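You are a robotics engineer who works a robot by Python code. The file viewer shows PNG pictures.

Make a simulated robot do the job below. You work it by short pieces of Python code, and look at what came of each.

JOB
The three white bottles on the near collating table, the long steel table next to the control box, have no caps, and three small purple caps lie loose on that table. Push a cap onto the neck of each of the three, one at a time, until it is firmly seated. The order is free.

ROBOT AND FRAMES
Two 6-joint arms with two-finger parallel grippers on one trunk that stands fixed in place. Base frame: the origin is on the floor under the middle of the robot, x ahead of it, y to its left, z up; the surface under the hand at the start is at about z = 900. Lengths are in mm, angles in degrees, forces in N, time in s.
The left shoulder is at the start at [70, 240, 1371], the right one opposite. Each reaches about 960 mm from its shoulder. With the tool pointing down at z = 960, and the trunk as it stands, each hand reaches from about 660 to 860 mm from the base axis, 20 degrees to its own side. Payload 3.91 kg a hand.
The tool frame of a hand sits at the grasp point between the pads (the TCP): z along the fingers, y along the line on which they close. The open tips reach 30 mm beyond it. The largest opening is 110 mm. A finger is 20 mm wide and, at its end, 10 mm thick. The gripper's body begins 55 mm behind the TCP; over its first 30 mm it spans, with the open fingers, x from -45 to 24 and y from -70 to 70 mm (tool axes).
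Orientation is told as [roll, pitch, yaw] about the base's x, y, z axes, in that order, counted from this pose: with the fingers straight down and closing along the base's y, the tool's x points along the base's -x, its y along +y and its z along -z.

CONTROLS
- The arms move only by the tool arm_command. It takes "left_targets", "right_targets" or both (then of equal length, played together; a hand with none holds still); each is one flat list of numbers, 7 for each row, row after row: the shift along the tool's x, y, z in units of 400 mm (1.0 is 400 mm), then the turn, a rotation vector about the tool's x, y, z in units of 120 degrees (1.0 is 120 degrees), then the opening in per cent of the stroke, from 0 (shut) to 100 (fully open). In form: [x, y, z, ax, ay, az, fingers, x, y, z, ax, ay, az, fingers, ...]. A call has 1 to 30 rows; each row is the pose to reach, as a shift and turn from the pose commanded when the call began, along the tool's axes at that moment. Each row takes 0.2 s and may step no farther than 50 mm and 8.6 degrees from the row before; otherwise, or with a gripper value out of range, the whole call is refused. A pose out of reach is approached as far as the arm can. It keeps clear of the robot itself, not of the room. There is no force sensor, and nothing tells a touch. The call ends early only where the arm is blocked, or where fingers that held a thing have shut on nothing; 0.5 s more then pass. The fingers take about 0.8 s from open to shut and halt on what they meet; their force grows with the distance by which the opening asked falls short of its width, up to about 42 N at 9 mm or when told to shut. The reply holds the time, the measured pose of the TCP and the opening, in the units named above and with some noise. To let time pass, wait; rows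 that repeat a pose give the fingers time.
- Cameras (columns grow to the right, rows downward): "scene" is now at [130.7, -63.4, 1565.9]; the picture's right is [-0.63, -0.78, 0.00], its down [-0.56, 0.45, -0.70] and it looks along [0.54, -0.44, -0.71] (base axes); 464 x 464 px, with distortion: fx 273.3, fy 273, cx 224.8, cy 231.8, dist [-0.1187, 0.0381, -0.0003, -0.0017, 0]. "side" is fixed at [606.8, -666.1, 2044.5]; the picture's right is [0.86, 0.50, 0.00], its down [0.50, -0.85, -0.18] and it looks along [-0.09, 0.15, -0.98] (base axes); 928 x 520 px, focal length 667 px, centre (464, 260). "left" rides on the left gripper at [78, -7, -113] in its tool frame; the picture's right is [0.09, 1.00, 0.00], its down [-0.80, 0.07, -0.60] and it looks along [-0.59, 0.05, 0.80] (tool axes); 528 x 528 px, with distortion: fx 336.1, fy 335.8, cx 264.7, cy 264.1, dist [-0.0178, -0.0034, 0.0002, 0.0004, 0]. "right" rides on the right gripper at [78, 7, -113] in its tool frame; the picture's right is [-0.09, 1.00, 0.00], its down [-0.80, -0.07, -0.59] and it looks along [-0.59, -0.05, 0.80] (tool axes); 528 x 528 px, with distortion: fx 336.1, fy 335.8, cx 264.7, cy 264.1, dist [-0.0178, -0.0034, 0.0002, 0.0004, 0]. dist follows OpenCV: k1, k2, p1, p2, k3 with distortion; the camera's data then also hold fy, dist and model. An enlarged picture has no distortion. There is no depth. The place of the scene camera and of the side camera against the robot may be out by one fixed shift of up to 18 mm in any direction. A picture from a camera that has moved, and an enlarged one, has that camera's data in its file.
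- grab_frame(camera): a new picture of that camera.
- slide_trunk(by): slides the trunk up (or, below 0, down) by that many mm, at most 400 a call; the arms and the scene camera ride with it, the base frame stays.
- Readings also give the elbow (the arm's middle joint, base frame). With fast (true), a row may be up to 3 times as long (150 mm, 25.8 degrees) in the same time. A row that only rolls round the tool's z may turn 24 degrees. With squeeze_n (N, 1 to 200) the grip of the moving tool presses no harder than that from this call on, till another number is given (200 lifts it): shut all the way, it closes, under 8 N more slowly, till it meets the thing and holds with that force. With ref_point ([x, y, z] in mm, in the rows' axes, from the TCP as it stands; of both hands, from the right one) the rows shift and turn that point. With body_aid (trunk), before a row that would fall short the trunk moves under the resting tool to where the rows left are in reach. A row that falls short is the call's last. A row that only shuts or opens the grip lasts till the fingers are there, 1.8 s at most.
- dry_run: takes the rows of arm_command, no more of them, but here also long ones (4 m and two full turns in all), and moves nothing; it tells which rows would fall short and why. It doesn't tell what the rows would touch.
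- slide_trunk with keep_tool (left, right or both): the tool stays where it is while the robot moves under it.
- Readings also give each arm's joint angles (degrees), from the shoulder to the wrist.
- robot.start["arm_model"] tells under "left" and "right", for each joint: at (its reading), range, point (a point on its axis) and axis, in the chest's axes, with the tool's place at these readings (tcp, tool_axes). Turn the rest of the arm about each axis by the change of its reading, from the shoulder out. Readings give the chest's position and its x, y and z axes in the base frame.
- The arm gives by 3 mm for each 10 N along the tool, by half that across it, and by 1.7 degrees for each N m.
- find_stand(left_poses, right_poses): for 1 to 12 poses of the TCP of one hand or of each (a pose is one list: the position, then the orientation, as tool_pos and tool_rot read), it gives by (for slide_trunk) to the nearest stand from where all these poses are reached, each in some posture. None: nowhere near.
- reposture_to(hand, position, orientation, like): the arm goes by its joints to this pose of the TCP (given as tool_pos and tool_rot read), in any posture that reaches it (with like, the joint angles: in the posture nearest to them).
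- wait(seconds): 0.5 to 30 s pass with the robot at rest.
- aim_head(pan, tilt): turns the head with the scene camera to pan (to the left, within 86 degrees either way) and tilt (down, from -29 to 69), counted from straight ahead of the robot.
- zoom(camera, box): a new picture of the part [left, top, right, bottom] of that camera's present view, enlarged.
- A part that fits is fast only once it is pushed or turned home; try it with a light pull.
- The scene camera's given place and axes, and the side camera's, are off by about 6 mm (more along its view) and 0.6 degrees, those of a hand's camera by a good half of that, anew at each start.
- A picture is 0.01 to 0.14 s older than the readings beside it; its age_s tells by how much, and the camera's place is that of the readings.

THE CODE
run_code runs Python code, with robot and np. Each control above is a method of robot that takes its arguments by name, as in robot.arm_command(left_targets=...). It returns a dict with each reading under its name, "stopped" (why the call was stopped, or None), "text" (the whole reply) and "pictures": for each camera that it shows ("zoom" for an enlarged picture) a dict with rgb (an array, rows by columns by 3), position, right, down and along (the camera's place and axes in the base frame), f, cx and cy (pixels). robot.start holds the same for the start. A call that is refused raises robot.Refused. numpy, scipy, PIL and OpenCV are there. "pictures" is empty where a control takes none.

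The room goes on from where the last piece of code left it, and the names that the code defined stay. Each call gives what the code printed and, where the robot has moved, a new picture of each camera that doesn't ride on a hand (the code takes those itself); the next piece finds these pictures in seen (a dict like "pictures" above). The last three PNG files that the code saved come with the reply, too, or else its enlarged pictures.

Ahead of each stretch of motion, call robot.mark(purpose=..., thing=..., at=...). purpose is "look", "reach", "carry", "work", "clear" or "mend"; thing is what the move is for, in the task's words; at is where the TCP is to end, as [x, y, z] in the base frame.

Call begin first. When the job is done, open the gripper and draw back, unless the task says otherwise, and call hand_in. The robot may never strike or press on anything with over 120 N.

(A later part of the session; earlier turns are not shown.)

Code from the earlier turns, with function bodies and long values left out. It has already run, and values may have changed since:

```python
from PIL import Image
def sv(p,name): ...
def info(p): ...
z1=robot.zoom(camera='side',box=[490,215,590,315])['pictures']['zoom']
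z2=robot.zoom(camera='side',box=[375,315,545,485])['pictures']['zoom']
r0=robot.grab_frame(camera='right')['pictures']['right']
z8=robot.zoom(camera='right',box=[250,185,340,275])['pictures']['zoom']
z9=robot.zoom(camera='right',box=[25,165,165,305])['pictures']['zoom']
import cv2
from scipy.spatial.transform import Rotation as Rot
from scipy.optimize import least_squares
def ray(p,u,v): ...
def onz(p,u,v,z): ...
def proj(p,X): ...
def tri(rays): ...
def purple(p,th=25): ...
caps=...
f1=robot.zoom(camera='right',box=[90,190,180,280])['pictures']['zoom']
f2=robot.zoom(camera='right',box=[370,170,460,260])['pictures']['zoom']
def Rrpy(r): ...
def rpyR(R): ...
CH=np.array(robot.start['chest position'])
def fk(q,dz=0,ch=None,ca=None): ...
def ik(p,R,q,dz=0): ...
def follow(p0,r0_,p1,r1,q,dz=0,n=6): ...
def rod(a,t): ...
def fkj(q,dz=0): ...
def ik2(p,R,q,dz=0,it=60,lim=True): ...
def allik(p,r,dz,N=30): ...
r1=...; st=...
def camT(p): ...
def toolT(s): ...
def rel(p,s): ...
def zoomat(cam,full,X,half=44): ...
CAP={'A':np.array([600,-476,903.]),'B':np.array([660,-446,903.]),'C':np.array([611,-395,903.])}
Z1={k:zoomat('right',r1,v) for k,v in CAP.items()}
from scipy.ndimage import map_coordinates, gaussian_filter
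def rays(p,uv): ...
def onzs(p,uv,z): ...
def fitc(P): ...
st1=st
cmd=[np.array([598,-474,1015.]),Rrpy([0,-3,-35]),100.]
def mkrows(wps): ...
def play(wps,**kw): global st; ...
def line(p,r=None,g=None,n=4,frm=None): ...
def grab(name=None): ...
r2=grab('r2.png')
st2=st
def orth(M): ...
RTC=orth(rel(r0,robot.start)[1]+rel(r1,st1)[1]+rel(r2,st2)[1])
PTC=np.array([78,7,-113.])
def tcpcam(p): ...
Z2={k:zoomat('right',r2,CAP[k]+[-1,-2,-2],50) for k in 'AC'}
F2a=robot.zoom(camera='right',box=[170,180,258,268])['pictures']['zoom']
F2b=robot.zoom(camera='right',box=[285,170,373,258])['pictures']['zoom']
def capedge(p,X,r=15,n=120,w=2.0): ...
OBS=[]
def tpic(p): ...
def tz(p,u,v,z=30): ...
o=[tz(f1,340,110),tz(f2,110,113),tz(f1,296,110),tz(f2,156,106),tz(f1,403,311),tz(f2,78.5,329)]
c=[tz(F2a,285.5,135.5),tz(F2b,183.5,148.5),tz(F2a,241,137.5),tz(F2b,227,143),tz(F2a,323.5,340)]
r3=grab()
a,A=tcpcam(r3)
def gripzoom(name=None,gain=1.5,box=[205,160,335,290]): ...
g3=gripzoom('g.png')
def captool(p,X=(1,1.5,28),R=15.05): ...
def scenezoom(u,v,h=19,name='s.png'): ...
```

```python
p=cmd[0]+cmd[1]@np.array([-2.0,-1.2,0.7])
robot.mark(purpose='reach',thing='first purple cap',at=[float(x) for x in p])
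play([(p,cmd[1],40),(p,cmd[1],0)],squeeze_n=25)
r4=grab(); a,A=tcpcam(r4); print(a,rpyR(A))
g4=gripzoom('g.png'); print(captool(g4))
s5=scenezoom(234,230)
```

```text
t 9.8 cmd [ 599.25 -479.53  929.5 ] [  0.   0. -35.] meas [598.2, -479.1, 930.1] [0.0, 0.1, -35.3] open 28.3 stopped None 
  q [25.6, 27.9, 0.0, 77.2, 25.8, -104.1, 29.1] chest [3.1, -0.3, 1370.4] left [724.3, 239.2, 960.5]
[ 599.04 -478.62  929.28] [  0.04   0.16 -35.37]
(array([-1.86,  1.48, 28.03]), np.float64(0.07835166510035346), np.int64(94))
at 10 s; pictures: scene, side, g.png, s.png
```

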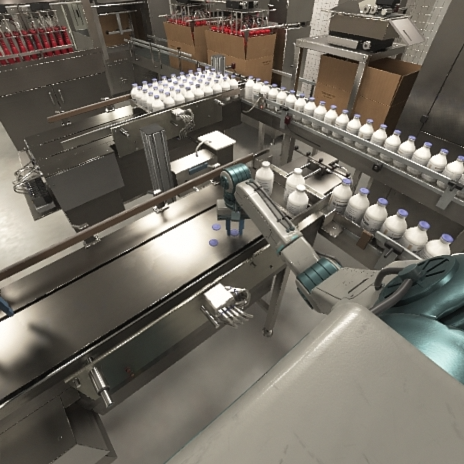

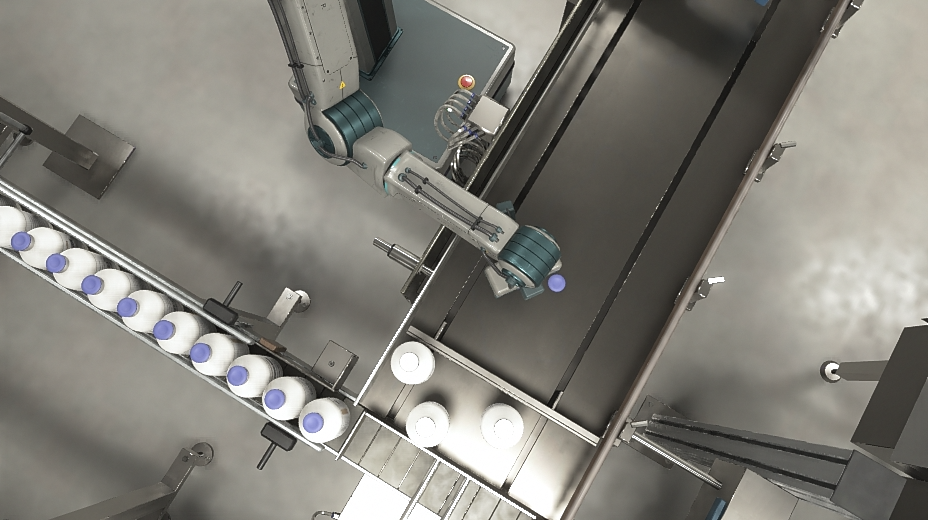

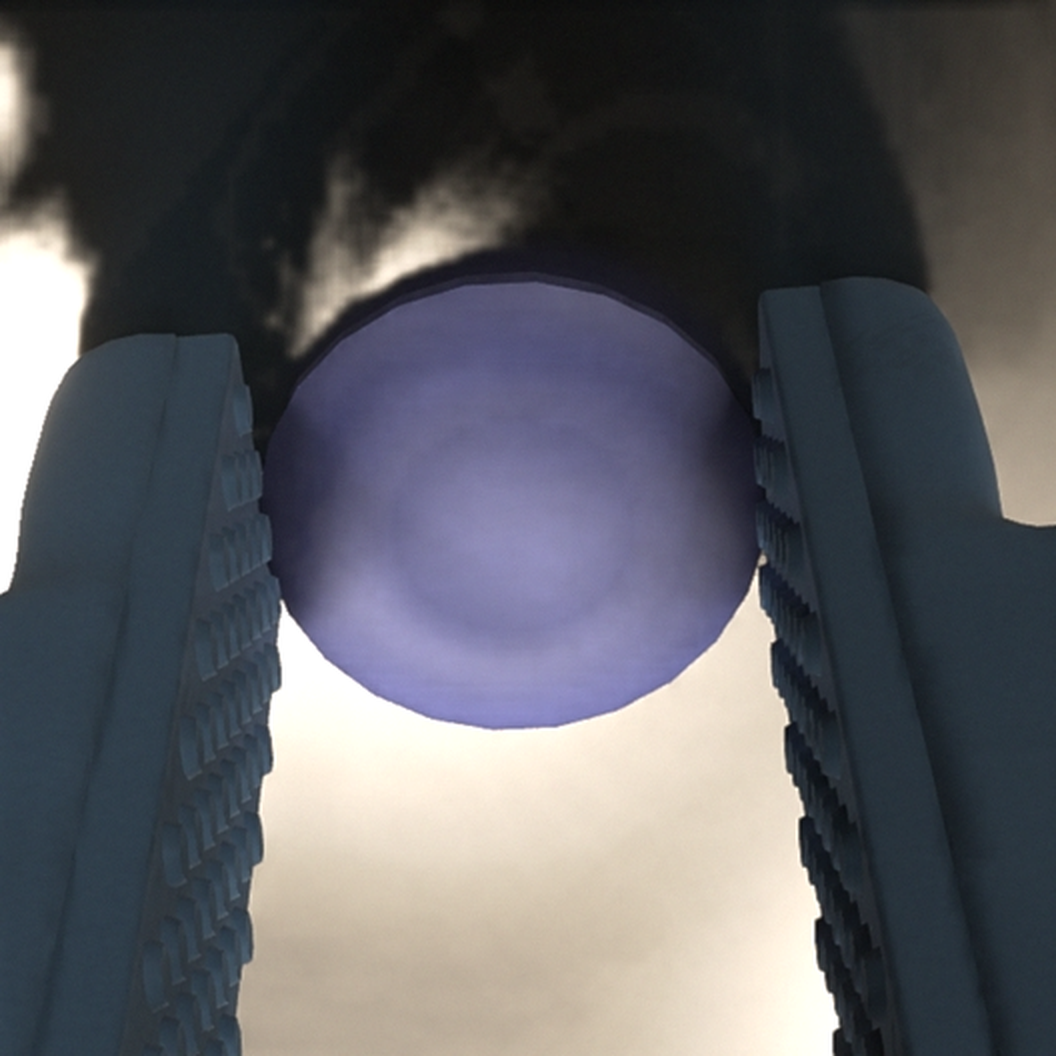

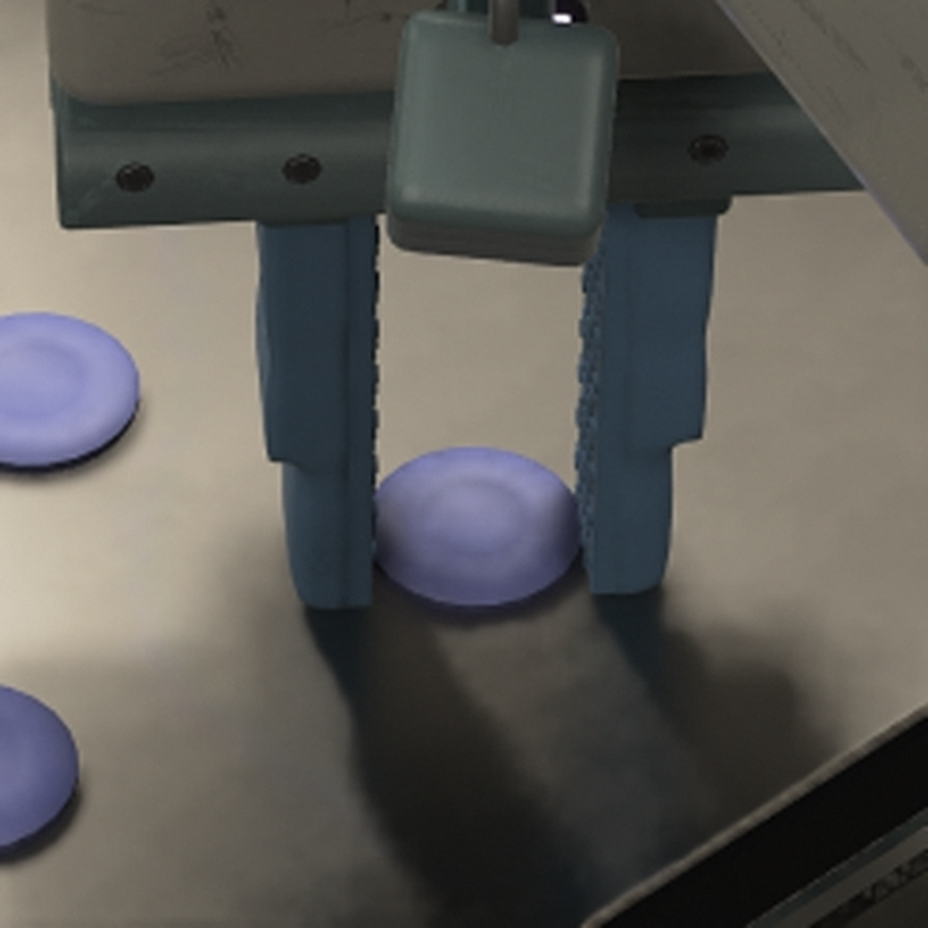

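```python
from scipy.special import comb
def bez(ctrl,r=None,g=None,n=8,frm=None):
    p0,Ra,g0=cmd if frm is None else frm
    C=np.array([p0]+list(ctrl),float); m=len(C)-1; T=np.linspace(0,1,400)
    B=sum(comb(m,i)*np.outer(T**i*(1-T)**(m-i),C[i]) for i in range(m+1))
    L=np.r_[0,np.cumsum(np.linalg.norm(np.diff(B,axis=0),axis=1))]
    R=Ra if r is None else Rrpy(r); g=g0 if g is None else g; rv=Rot.from_matrix(Ra.T@R).as_rotvec(); out=[]
    for i in range(1,n+1):
        t=i/n; s=0.35*t+0.65*(3*t*t-2*t**3)
        out.append((np.array([np.interp(s*L[-1],L,B[:,j]) for j in range(3)]),Ra@Rot.from_rotvec(rv*s).as_matrix(),g))
    return out
def check(w):
    q=np.array(st['right_joint angles'])
    for p,R,g in w:
        q,e=ik2(p,R,q,st['chest position'][2]-CH[2],lim=False); print(np.round(p,1),np.round(q,1),round(e,1))
    print(robot.dry_run(right_targets=mkrows(w))['text'])
w=bez([[602,-483,1010],[590,-600,1102],[520,-688,1100]],n=9); check(w)
```

```text
[ 599.6 -482.2  948. ] [  26.9   28.3    0.    77.3   26.1 -105.6   28.7] 0.0
[ 598.9 -493.   976.2] [  28.2   30.4    0.    78.8   28.  -108.5   29.1] 0.0
[ 595.8 -514.1 1008.1] [  29.8   33.6    0.    79.7   31.  -111.1   28.9] 0.0
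[ 589.1 -543.9 1038.8] [  31.2   37.8    0.    79.6   34.7 -112.8   28.1] 0.0
[ 578.5 -578.9 1064.9] [  32.1   42.5    0.    78.6   38.6 -113.5   26.6] 0.0
[ 564.  -615.1 1084. ] [  32.2   47.3    0.    77.1   42.5 -113.1   24.7] 0.0
[ 547.3 -647.7 1095.1] [  31.2   51.7    0.    75.7   46.3 -111.8   22.9] 0.0
[ 531.2 -673.  1099.5] [  29.5   55.4    0.    74.5   49.7 -110.    21.5] 0.0
[ 520. -688. 1100.] [  27.8   57.8    0.    73.9   52.1 -108.5   20.7] 0.0
every row is in reach
at 10 s; pictures: scene, side
```

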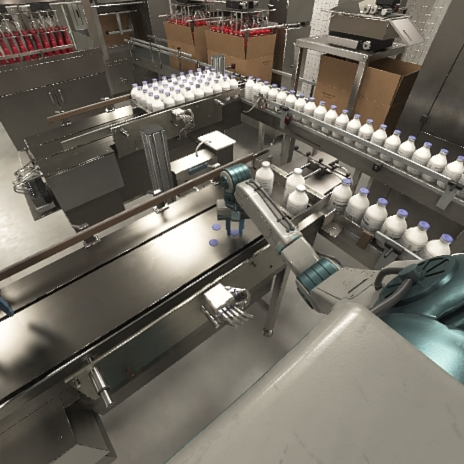

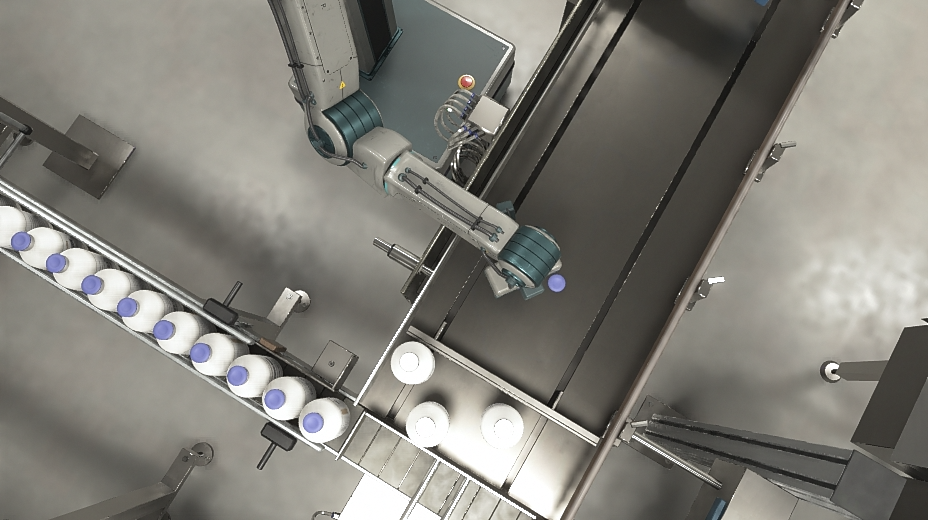

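```python
w=bez([[603,-484,1010],[592,-602,1102],[519,-688,1100]],n=9)
robot.mark(purpose='carry',thing='first purple cap to the neck of the nearest white bottle',at=[519,-688,1066])
play(w)
r5=grab('r.png'); st5=st; a,A=tcpcam(r5); print(a,rpyR(A))
g5=gripzoom('g.png',1.0,box=[205,135,335,265]); print(captool(g5))
```

```text
t 12.2 cmd [ 519. -688. 1100.] [  0.   0. -35.] meas [520.8, -688.5, 1099.6] [0.1, 0.1, -35.2] open 28.6 stopped None 
  q [27.2, 58.6, 0.0, 74.8, 53.4, -108.5, 21.6] chest [4.6, -2.3, 1369.7] left [724.4, 239.0, 960.5]
[ 520.88 -687.99 1100.71] [  0.15   0.12 -35.2 ]
(array([-1.29,  1.51, 27.15]), np.float64(0.0982827754869604), np.int64(101))
at 12 s; pictures: scene, side, r.png, g.png
```

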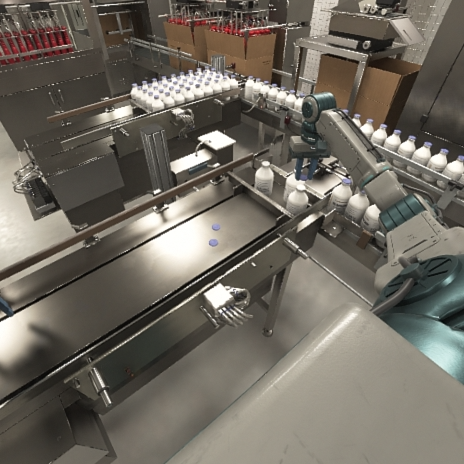

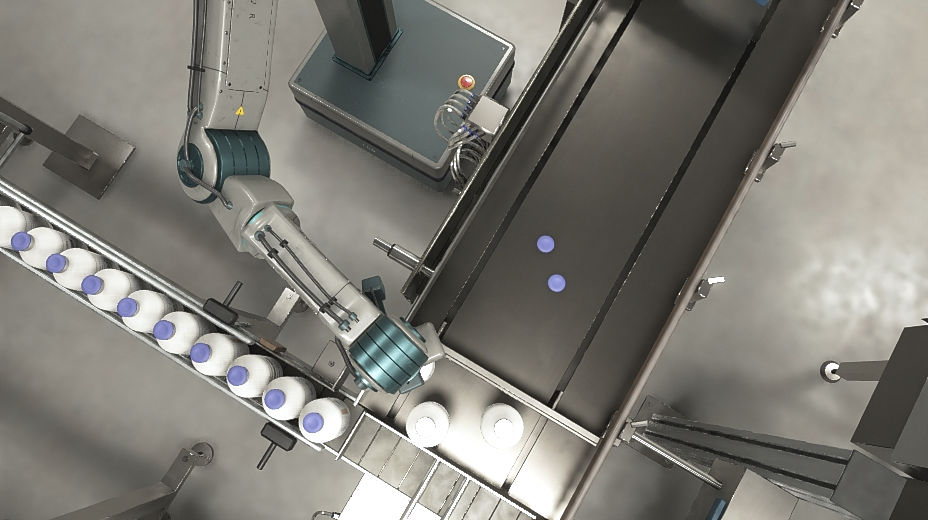

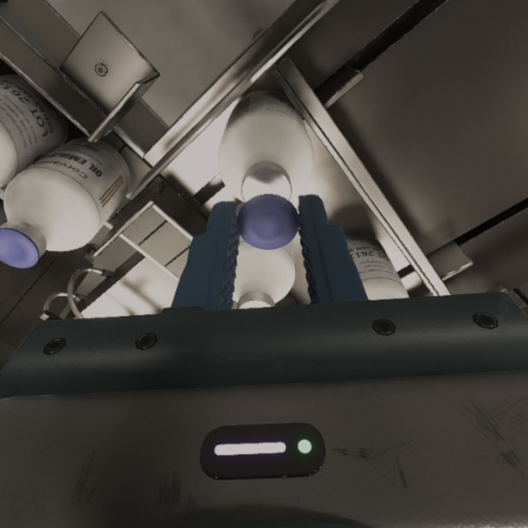

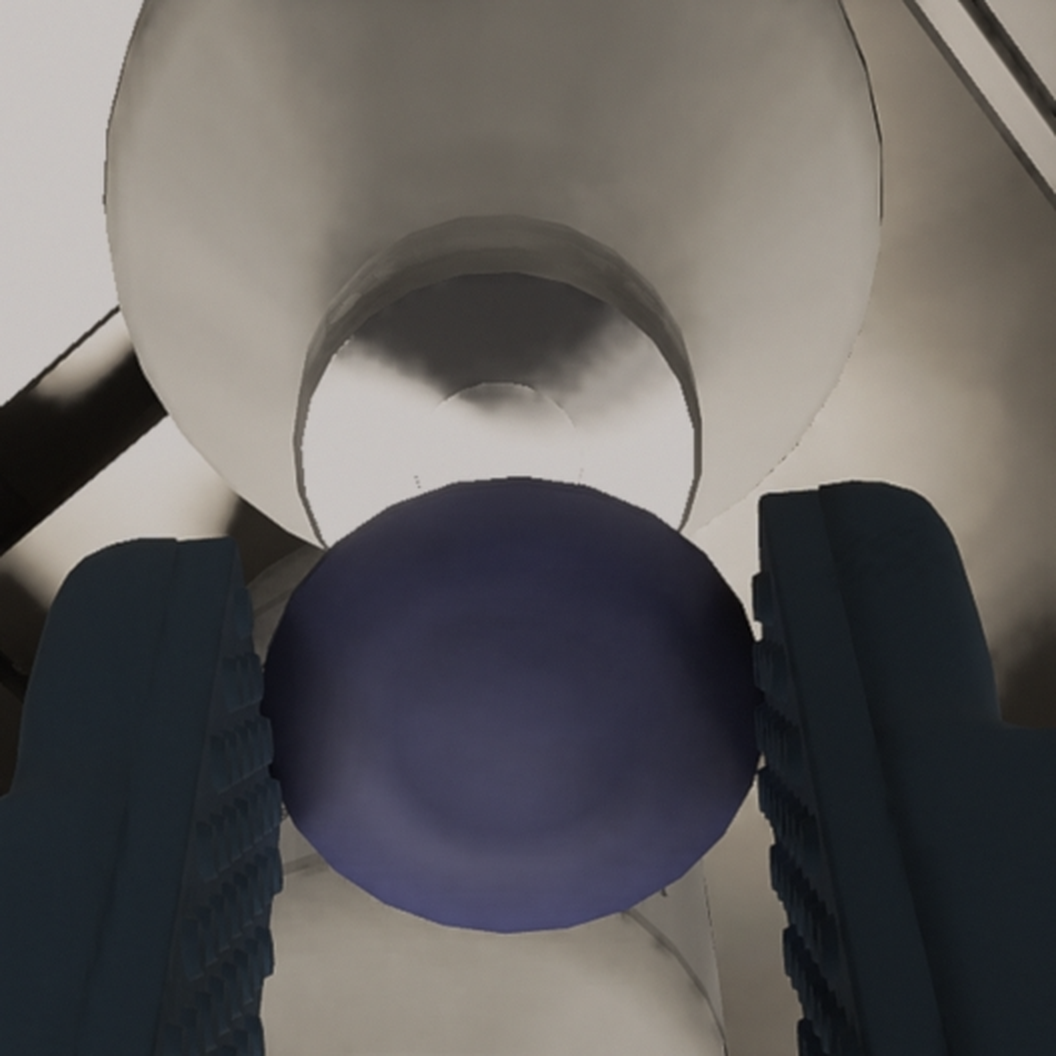

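```python
def circedge(p,X,r,ws=(1.5,0.6,0.35),n=120,excl=None,sign=0,nrm=None):
    S=gaussian_filter(p['rgb'].astype(float).mean(2),0.7); X=np.array(X,float)
    for ww in ws:
        rr=np.linspace(r-ww,r+ww,101); pts=[];gs=[]
        for t in np.linspace(0,2*np.pi,n,endpoint=False):
            uv=proj(p,X+np.outer(rr,[np.cos(t),np.sin(t),0]))
            if excl is not None and excl(uv): continue
            s=map_coordinates(S,[uv[:,1]-.5,uv[:,0]-.5],order=1,mode='nearest')
            g=np.abs(np.gradient(s)) if sign==0 else -np.gradient(s); i=g.argmax(); lo=hi=i
            if g[i]<=0: continue
            while lo>0 and g[lo-1]>g[i]*.5: lo-=1
            while hi<100 and g[hi+1]>g[i]*.5: hi+=1
            pts.append((uv[lo:hi+1]*g[lo:hi+1,None]).sum(0)/g[lo:hi+1].sum())
        pts=np.array(pts); P=onzs(p,pts,X[2])[:,:2]
        s=least_squares(lambda x:np.linalg.norm(P-x[:2],axis=1)-x[2],[X[0],X[1],r],loss='cauchy',f_scale=0.1); X[:2]=s.x[:2]; r=s.x[2]
    ok=np.abs(s.fun)<0.2
    return pts[ok],s.x,np.std(s.fun[ok]),int(ok.sum())
def draw(p,ptsl,name=None,gain=1.0,k=2):
    im=cv2.resize(np.clip(p['rgb']*gain,0,255).astype(np.uint8),None,fx=k,fy=k,interpolation=cv2.INTER_CUBIC)
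    for pts,col in zip(ptsl,[(255,0,0),(0,255,0),(255,255,0),(0,255,255)]):
        for u,v in pts: cv2.circle(im,(int(u*k),int(v*k)),1,col,-1)
    if name: Image.fromarray(im).save(name)
    return im
for u,v in [(221,241),(110,430)]:
    pts,c,sd,n=circedge(z9,onz(z9,u,v,1037),14.4,ws=(2,1,0.8),sign=1); print('start view',c,sd,n)
for u,v in [(308.5,143.5),(357.5,343.5),(598.5,348.5)]:
    pts,c,sd,n=circedge(z2,onz(z2,u,v,1037),14.4,ws=(2,1.2,1.2),sign=1); print('side view',c,sd,n)
for k in 'ABC': print('side cap',capedge(z1,onz(*caps[k][0],901.7))[1:])
def capexcl(p,ct,m=0.8):
    tp=tpic(p)
    def f(uv):
        P=onzs(tp,uv,ct[2]); return (np.linalg.norm(P[:,:2]-ct[:2]-[0.4,0],axis=1)<15.05+m).any() or ((np.abs(P[:,1]-ct[1])>13.5)&(P[:,0]<12.5)).any()
    return f
ct=captool(g5)[0]
tp=tpic(g5); pts,c,sd,n=circedge(tp,onz(tp,249,229,63),14.4,excl=capexcl(g5,ct)); print(c,sd,n,'z base',1100.3-63)
draw(g5,[pts,capedge(tp,ct)[0]],'g.png',1.2)
s6=scenezoom(303,180)
```

```text
start view [ 520.65 -688.08   13.74] 0.0622114192406543 120
start view [ 589.68 -756.48   13.74] 0.0784150086113586 94
side view [ 522.57 -684.05   13.78] 0.0682290646335042 119
side view [ 592.06 -753.21   13.81] 0.07156716081769382 118
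side view [ 692.91 -697.25   13.81] 0.06141449909601817 120
side cap (array([ 601.12, -472.1 ,   15.16]), np.float64(0.046191126658430205))
side cap (array([ 661.66, -442.2 ,   15.16]), np.float64(0.04461123248969142))
side cap (array([ 611.61, -391.59,   15.18]), np.float64(0.04198588032634613))
[-1.22  0.73 13.59] 0.038838815068866946 72 z base 1037.3
at 12 s; pictures: g.png, s.png
```

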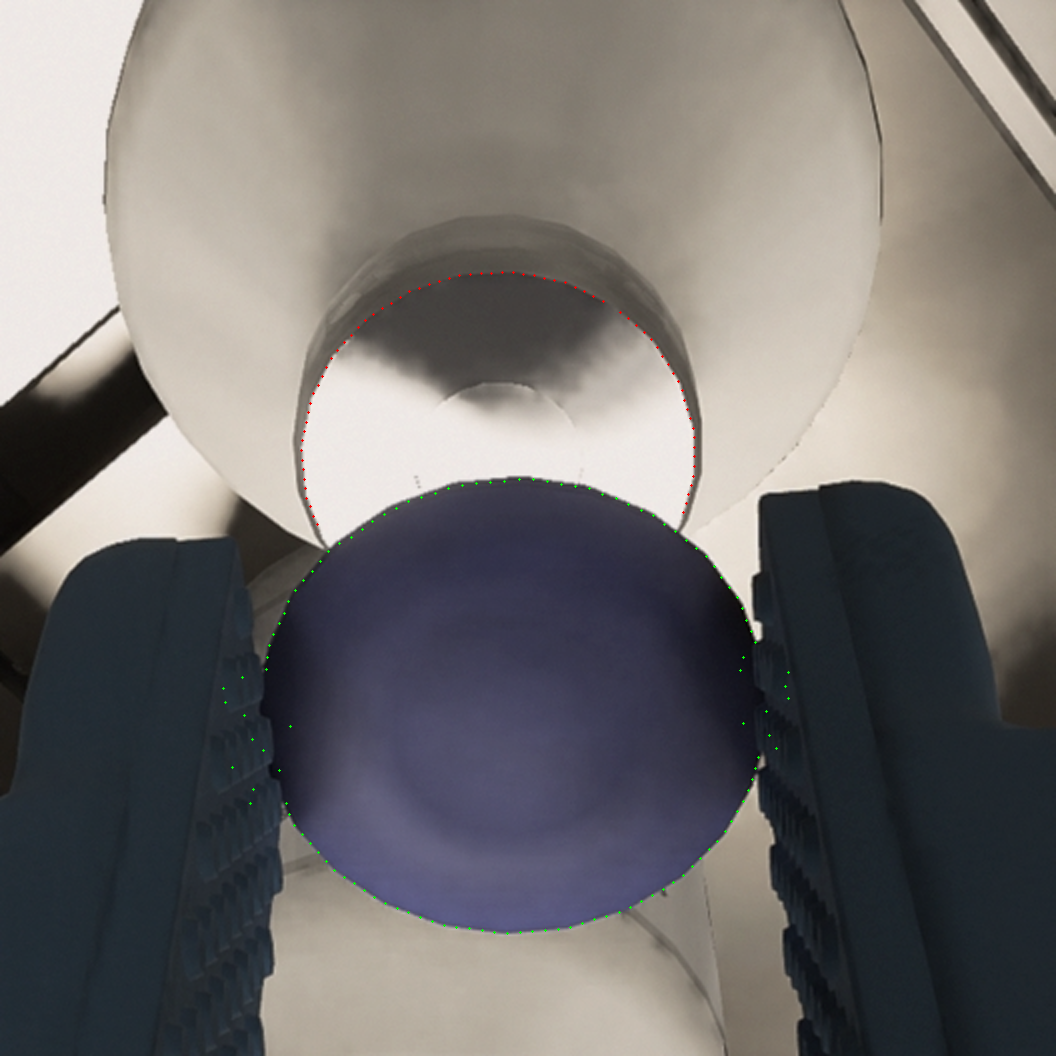

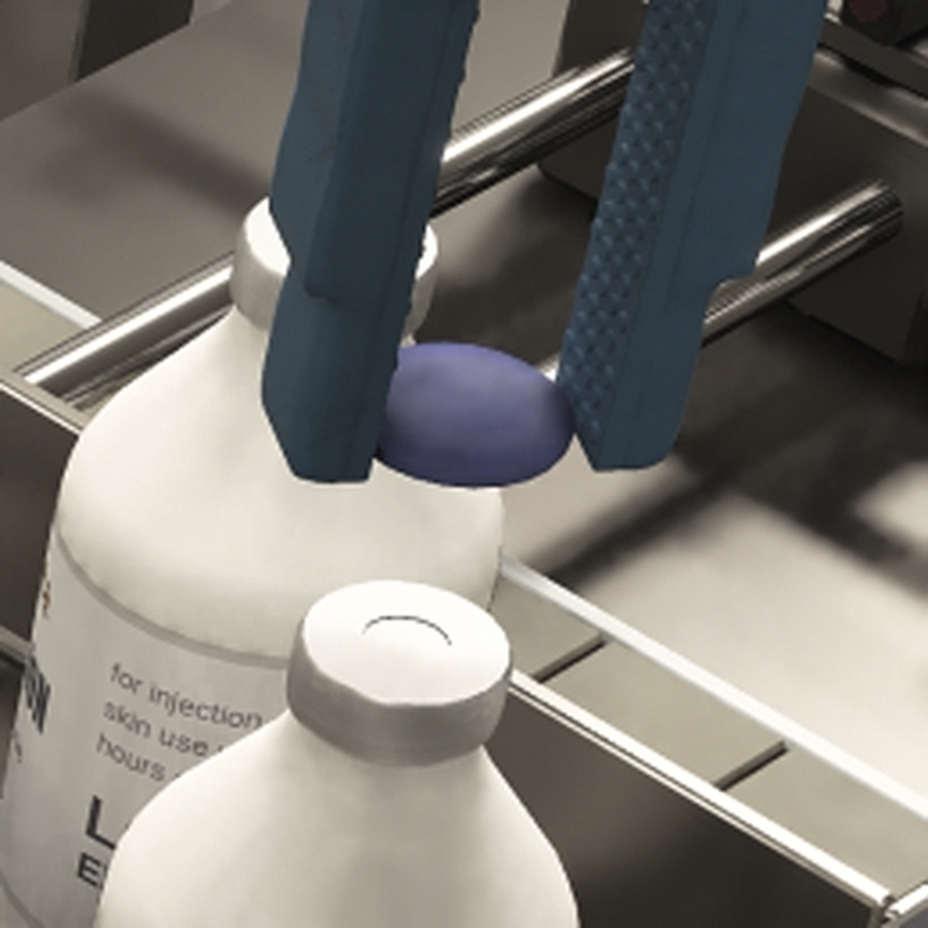

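```python
RN=13.7
def necktool(p,X,ct,fixz=False):
    tp=tpic(p); pts,c,sd,n=circedge(tp,X,RN,excl=capexcl(p,ct,0.3))
    if fixz:
        P=onzs(tp,pts,X[2])[:,:2]; s=least_squares(lambda x:np.linalg.norm(P-x,axis=1)-RN,X[:2]); return np.r_[s.x,X[2]],np.std(s.fun),n,pts
    return PTC+(np.r_[c[:2],X[2]]-PTC)*RN/c[2],sd,n,pts
nk5=necktool(g5,[-1.2,0.7,63],ct)[0]; print(nk5)
# collar's lower edge, for later use
print(onz(tpic(g5),250,107.5,nk5[2]+10)-nk5, onz(tpic(g5),170,144.5,nk5[2]+10)-nk5, onz(tpic(g5),325,143,nk5[2]+10)-nk5)
p=cmd[0]+cmd[1]@np.array([0,-0.8,27.0])
play(line(p,n=3))
r6=grab(); st6=st; a,A=tcpcam(r6); print(a,rpyR(A))
g6=gripzoom('g.png',1.3,box=[205,135,335,265]); print(captool(g6))
s7=scenezoom(303,180)
```

```text
[-1.83  0.68 64.36]
[14.03  1.34 10.  ] [  9.71 -10.44  10.  ] [ 8.01 11.51 10.  ]
t 13.2 cmd [ 518.54 -688.66 1073.  ] [  0.   0. -35.] meas [520.7, -689.5, 1073.1] [0.1, 0.1, -35.2] open 28.6 stopped None 
  q [25.0, 57.6, 0.0, 73.8, 52.8, -105.6, 21.1] chest [4.7, -2.2, 1369.8] left [724.3, 239.1, 960.5]
[ 519.52 -688.4  1073.14] [  0.15   0.26 -35.24]
(array([-0.74,  1.52, 26.32]), np.float64(0.11544762701786557), np.int64(82))
at 13 s; pictures: scene, side, g.png, s.png
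```

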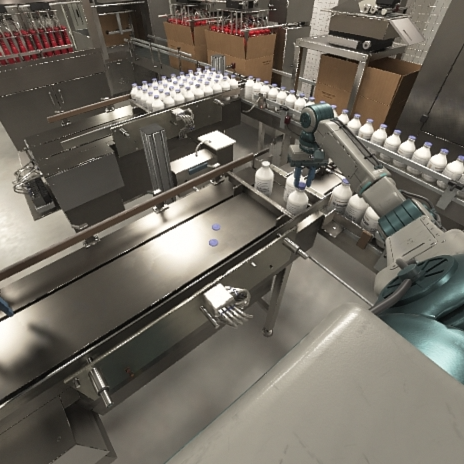

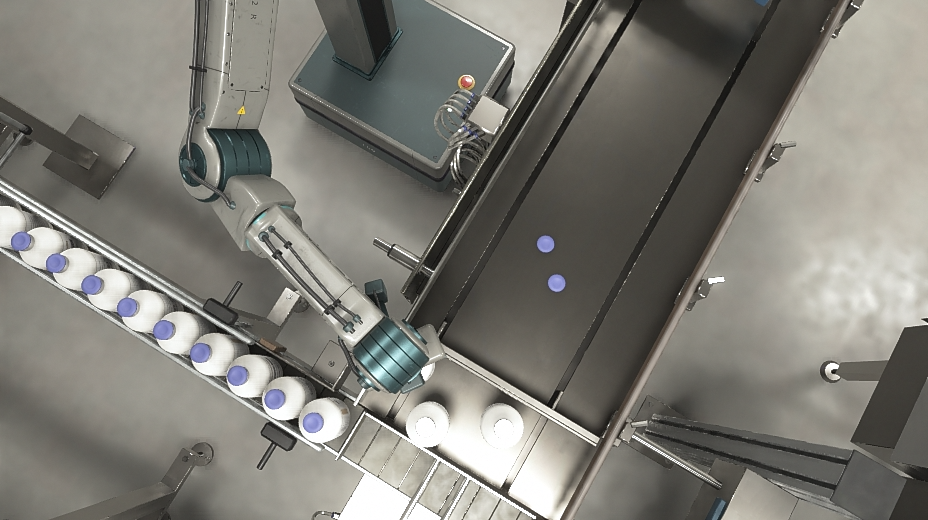

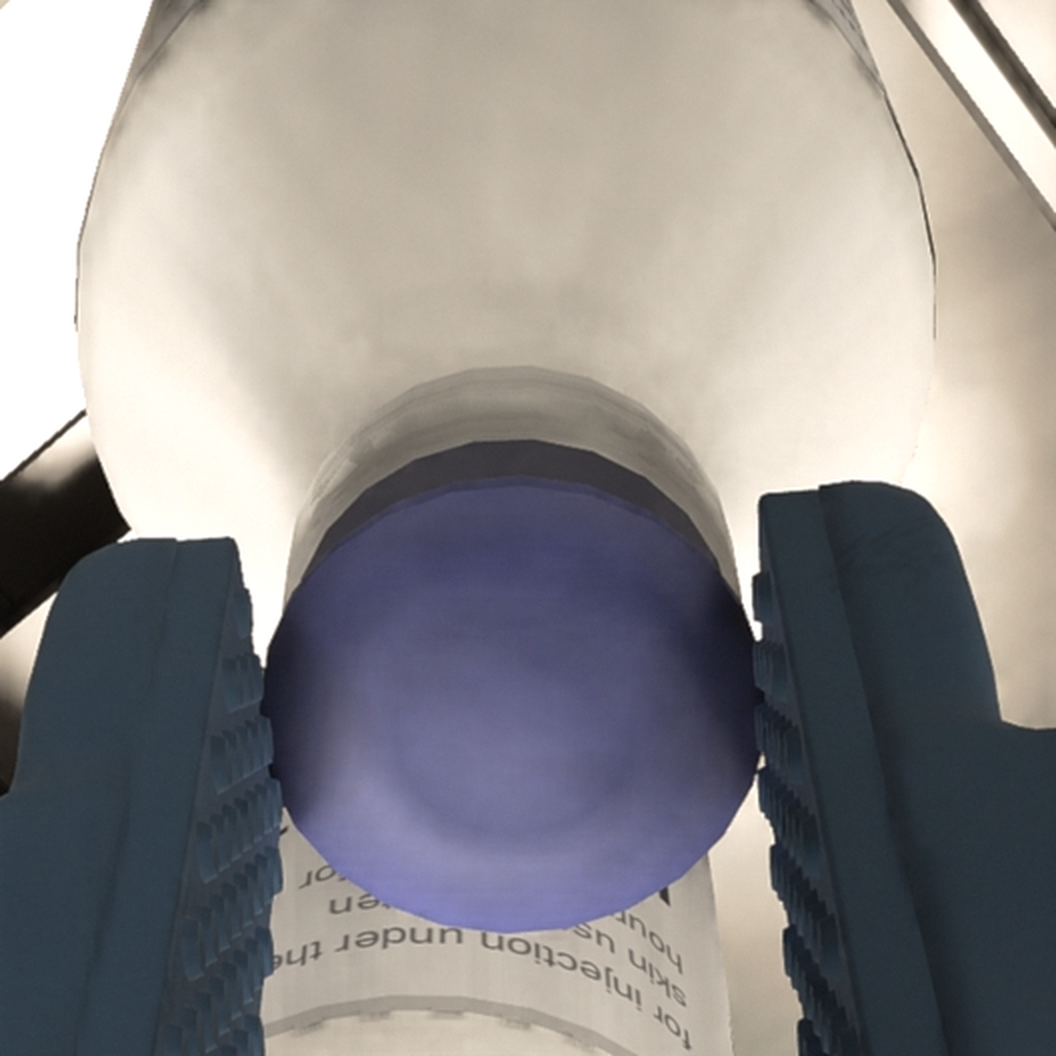

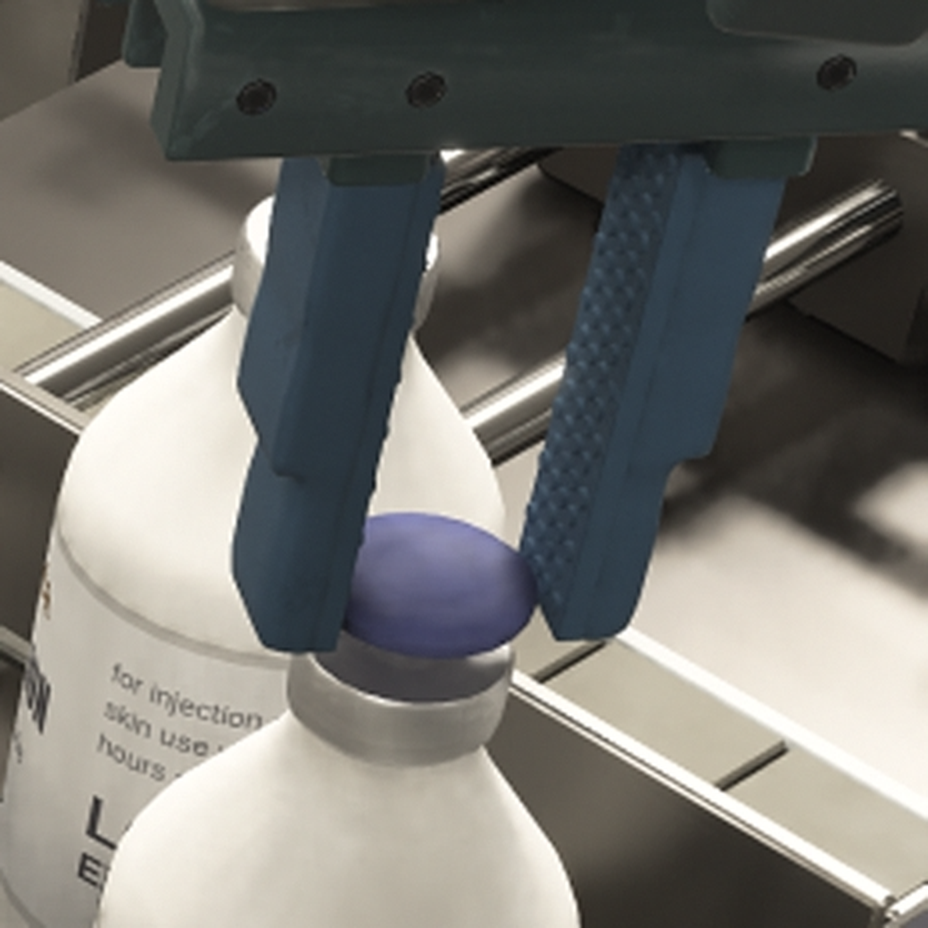

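```python
ctA=np.array([-1.86,1.48,28.03])
X,sd,n,pts=necktool(g6,[-1.5,1.3,37.2],ctA,fixz=True); print(X,sd,n); print(necktool(g6,[-1.5,1.3,37.2],ctA)[:3])
# cap tilt: fit a tilted circle to the top edge found at the grasp
def tiltfit(p,X):
    tp=tpic(p); pts,c,sd=capedge(tp,X); P=onzs(tp,pts,X[2]); ok=(np.abs(np.linalg.norm(P[:,:2]-c[:2],axis=1)-c[2])<0.3); d=rays(tp,pts[ok])
    def f(x):
        n=np.array([x[3],x[4],1]); t=((x[:3]-PTC)@n)/(d@n); return np.linalg.norm(PTC+d*t[:,None]-x[:3],axis=1)-15.05
    s=least_squares(f,np.r_[X,0,0]); return s.x[:3],np.degrees(s.x[3:]),np.std(s.fun)
print(tiltfit(g3,ctA),tiltfit(g4,ctA),tiltfit(Z2['C'],[38.8,73.5,48.5]),sep='\n')
# scene view: cap against neck
pn,cn,sd,n=circedge(s6,onz(s6,203,322,1050),13.7,ws=(2,1,.8),sign=1); print(cn,sd,n)
o=s6['position']; N=o+(np.r_[cn[:2],1050]-o)*13.72/cn[2]; print(N)
th=np.linspace(0,2*np.pi,60); ring=np.c_[np.cos(th),np.sin(th),0*th]
draw(s7,[proj(s7,N+ring*13.7),proj(s7,N+[0,0,9.2]+ring*15.05)],'s.png')
```

```text
[-1.87  1.5  37.2 ] 0.04047206034589159 38
(array([-2.34,  1.47, 38.29]), np.float64(0.03780600345069007), 38)
(array([-3.01, -0.3 , 29.15]), array([-0.8 , -0.29]), np.float64(0.07458522000807842))
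(array([-2.12,  1.48, 28.54]), array([-0.68, -0.26]), np.float64(0.07615717292757974))
(array([38.86, 73.46, 48.34]), array([-0.13, -0.33]), np.float64(0.04344603960044609))
[ 526.97 -694.56   13.94] 0.12452169703708221 81
[ 520.83 -684.77 1058.  ]
at 13 s; pictures: s.png
```

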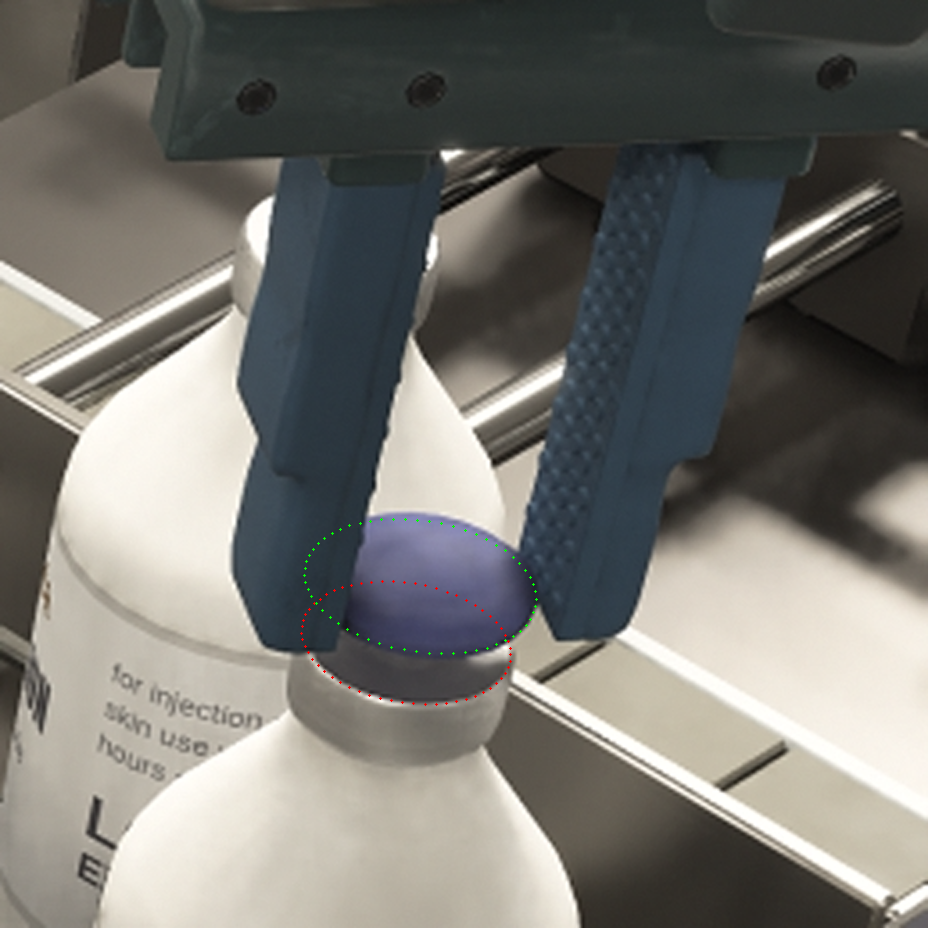

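```python
p0=cmd[0].copy(); R=cmd[1]
robot.mark(purpose='work',thing='press the first purple cap onto the bottle neck',at=[float(p0[0]),float(p0[1]),float(p0[2]-15.5)])
play([(p0-[0,0,d],R,0) for d in (3.5,6.5,9,11.5,14,15.5)])
r7=grab(); st7=st; a,A=tcpcam(r7); print(a,rpyR(A))
g7=gripzoom('g.png',1.3,box=[205,135,335,265]); print(captool(g7))
s8=scenezoom(303,180)
```

```text
t 14.5 cmd [ 518.54 -688.66 1057.5 ] [  0.   0. -35.] meas [518.5, -688.4, 1063.2] [0.4, -0.2, -35.1] open 28.6 stopped None 
  q [24.1, 57.4, 0.0, 73.4, 52.8, -104.1, 20.9] chest [2.9, -0.6, 1370.3] left [723.5, 240.0, 961.2]
[ 518.95 -688.49 1064.91] [  0.35  -0.26 -35.26]
(array([-0.87,  1.47, 26.53]), np.float64(0.1291477083718181), np.int64(101))
at 14 s; pictures: scene, side, g.png, s.png
```

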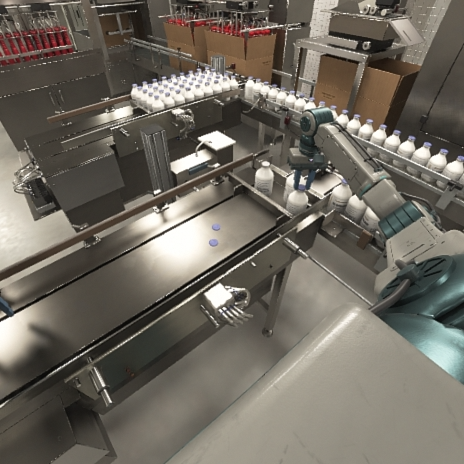

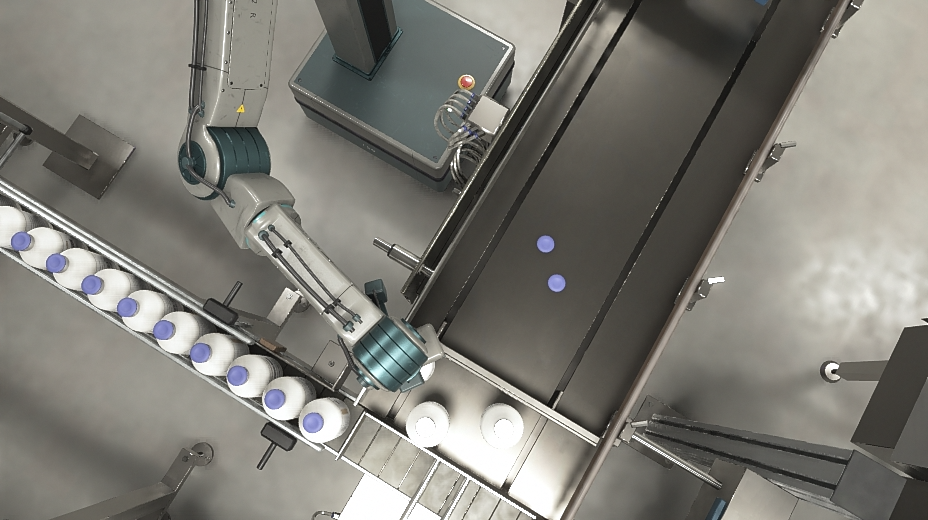

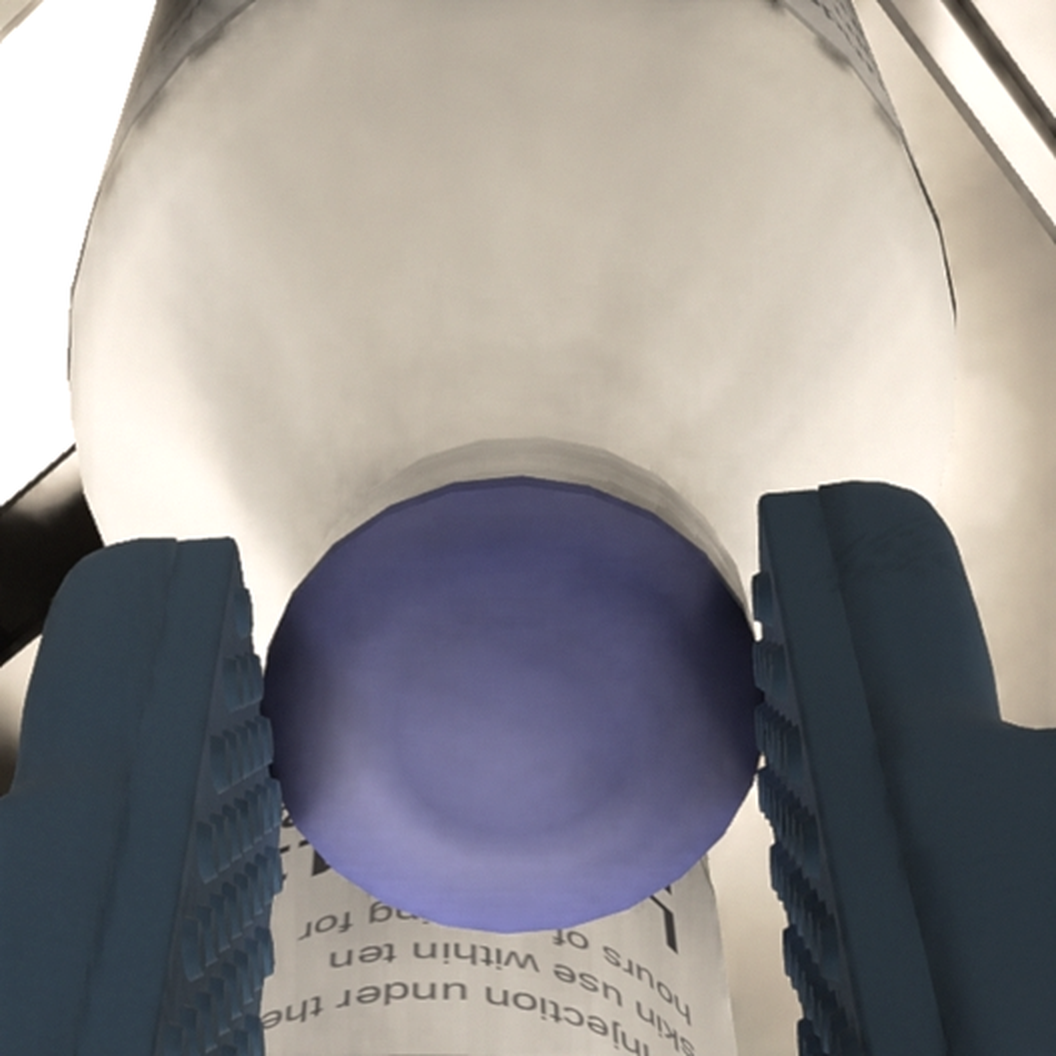

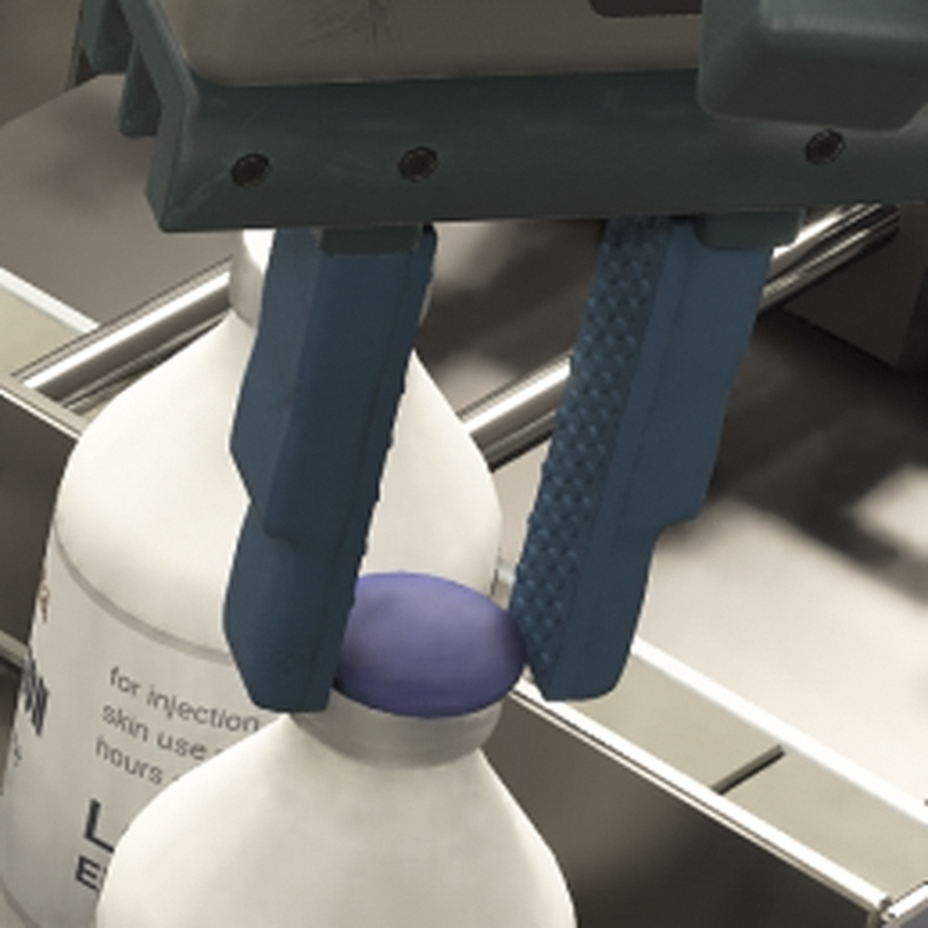

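```python
robot.mark(purpose='work',thing='press the first purple cap home and check it with a light pull',at=[float(p0[0]),float(p0[1]),1069.0])
play([(np.r_[p0[:2],z],R,0) for z in (1055.5,1054.5,1055,1060,1065,1069)])
r8=grab(); st8=st; a,A=tcpcam(r8); print(a,rpyR(A))
g8=gripzoom('g.png',1.3,box=[205,135,335,265]); print(captool(g8))
s9=scenezoom(303,180)
Image.fromarray(np.hstack([r7['rgb'],r8['rgb']])).save('r.png')
```

```text
t 16.2 cmd [ 518.54 -688.66 1069.  ] [  0.   0. -35.] meas [519.4, -687.4, 1069.7] [0.1, 0.1, -35.2] open 28.6 stopped None 
  q [24.5, 57.7, 0.0, 73.9, 53.0, -105.2, 21.2] chest [4.0, -1.9, 1369.4] left [724.0, 239.6, 961.2]
[ 518.03 -687.86 1069.48] [  0.15   0.15 -35.19]
(array([-0.99,  1.51, 26.75]), np.float64(0.11764190559220952), np.int64(96))
at 16 s; pictures: scene, side, g.png, s.png, r.png
```

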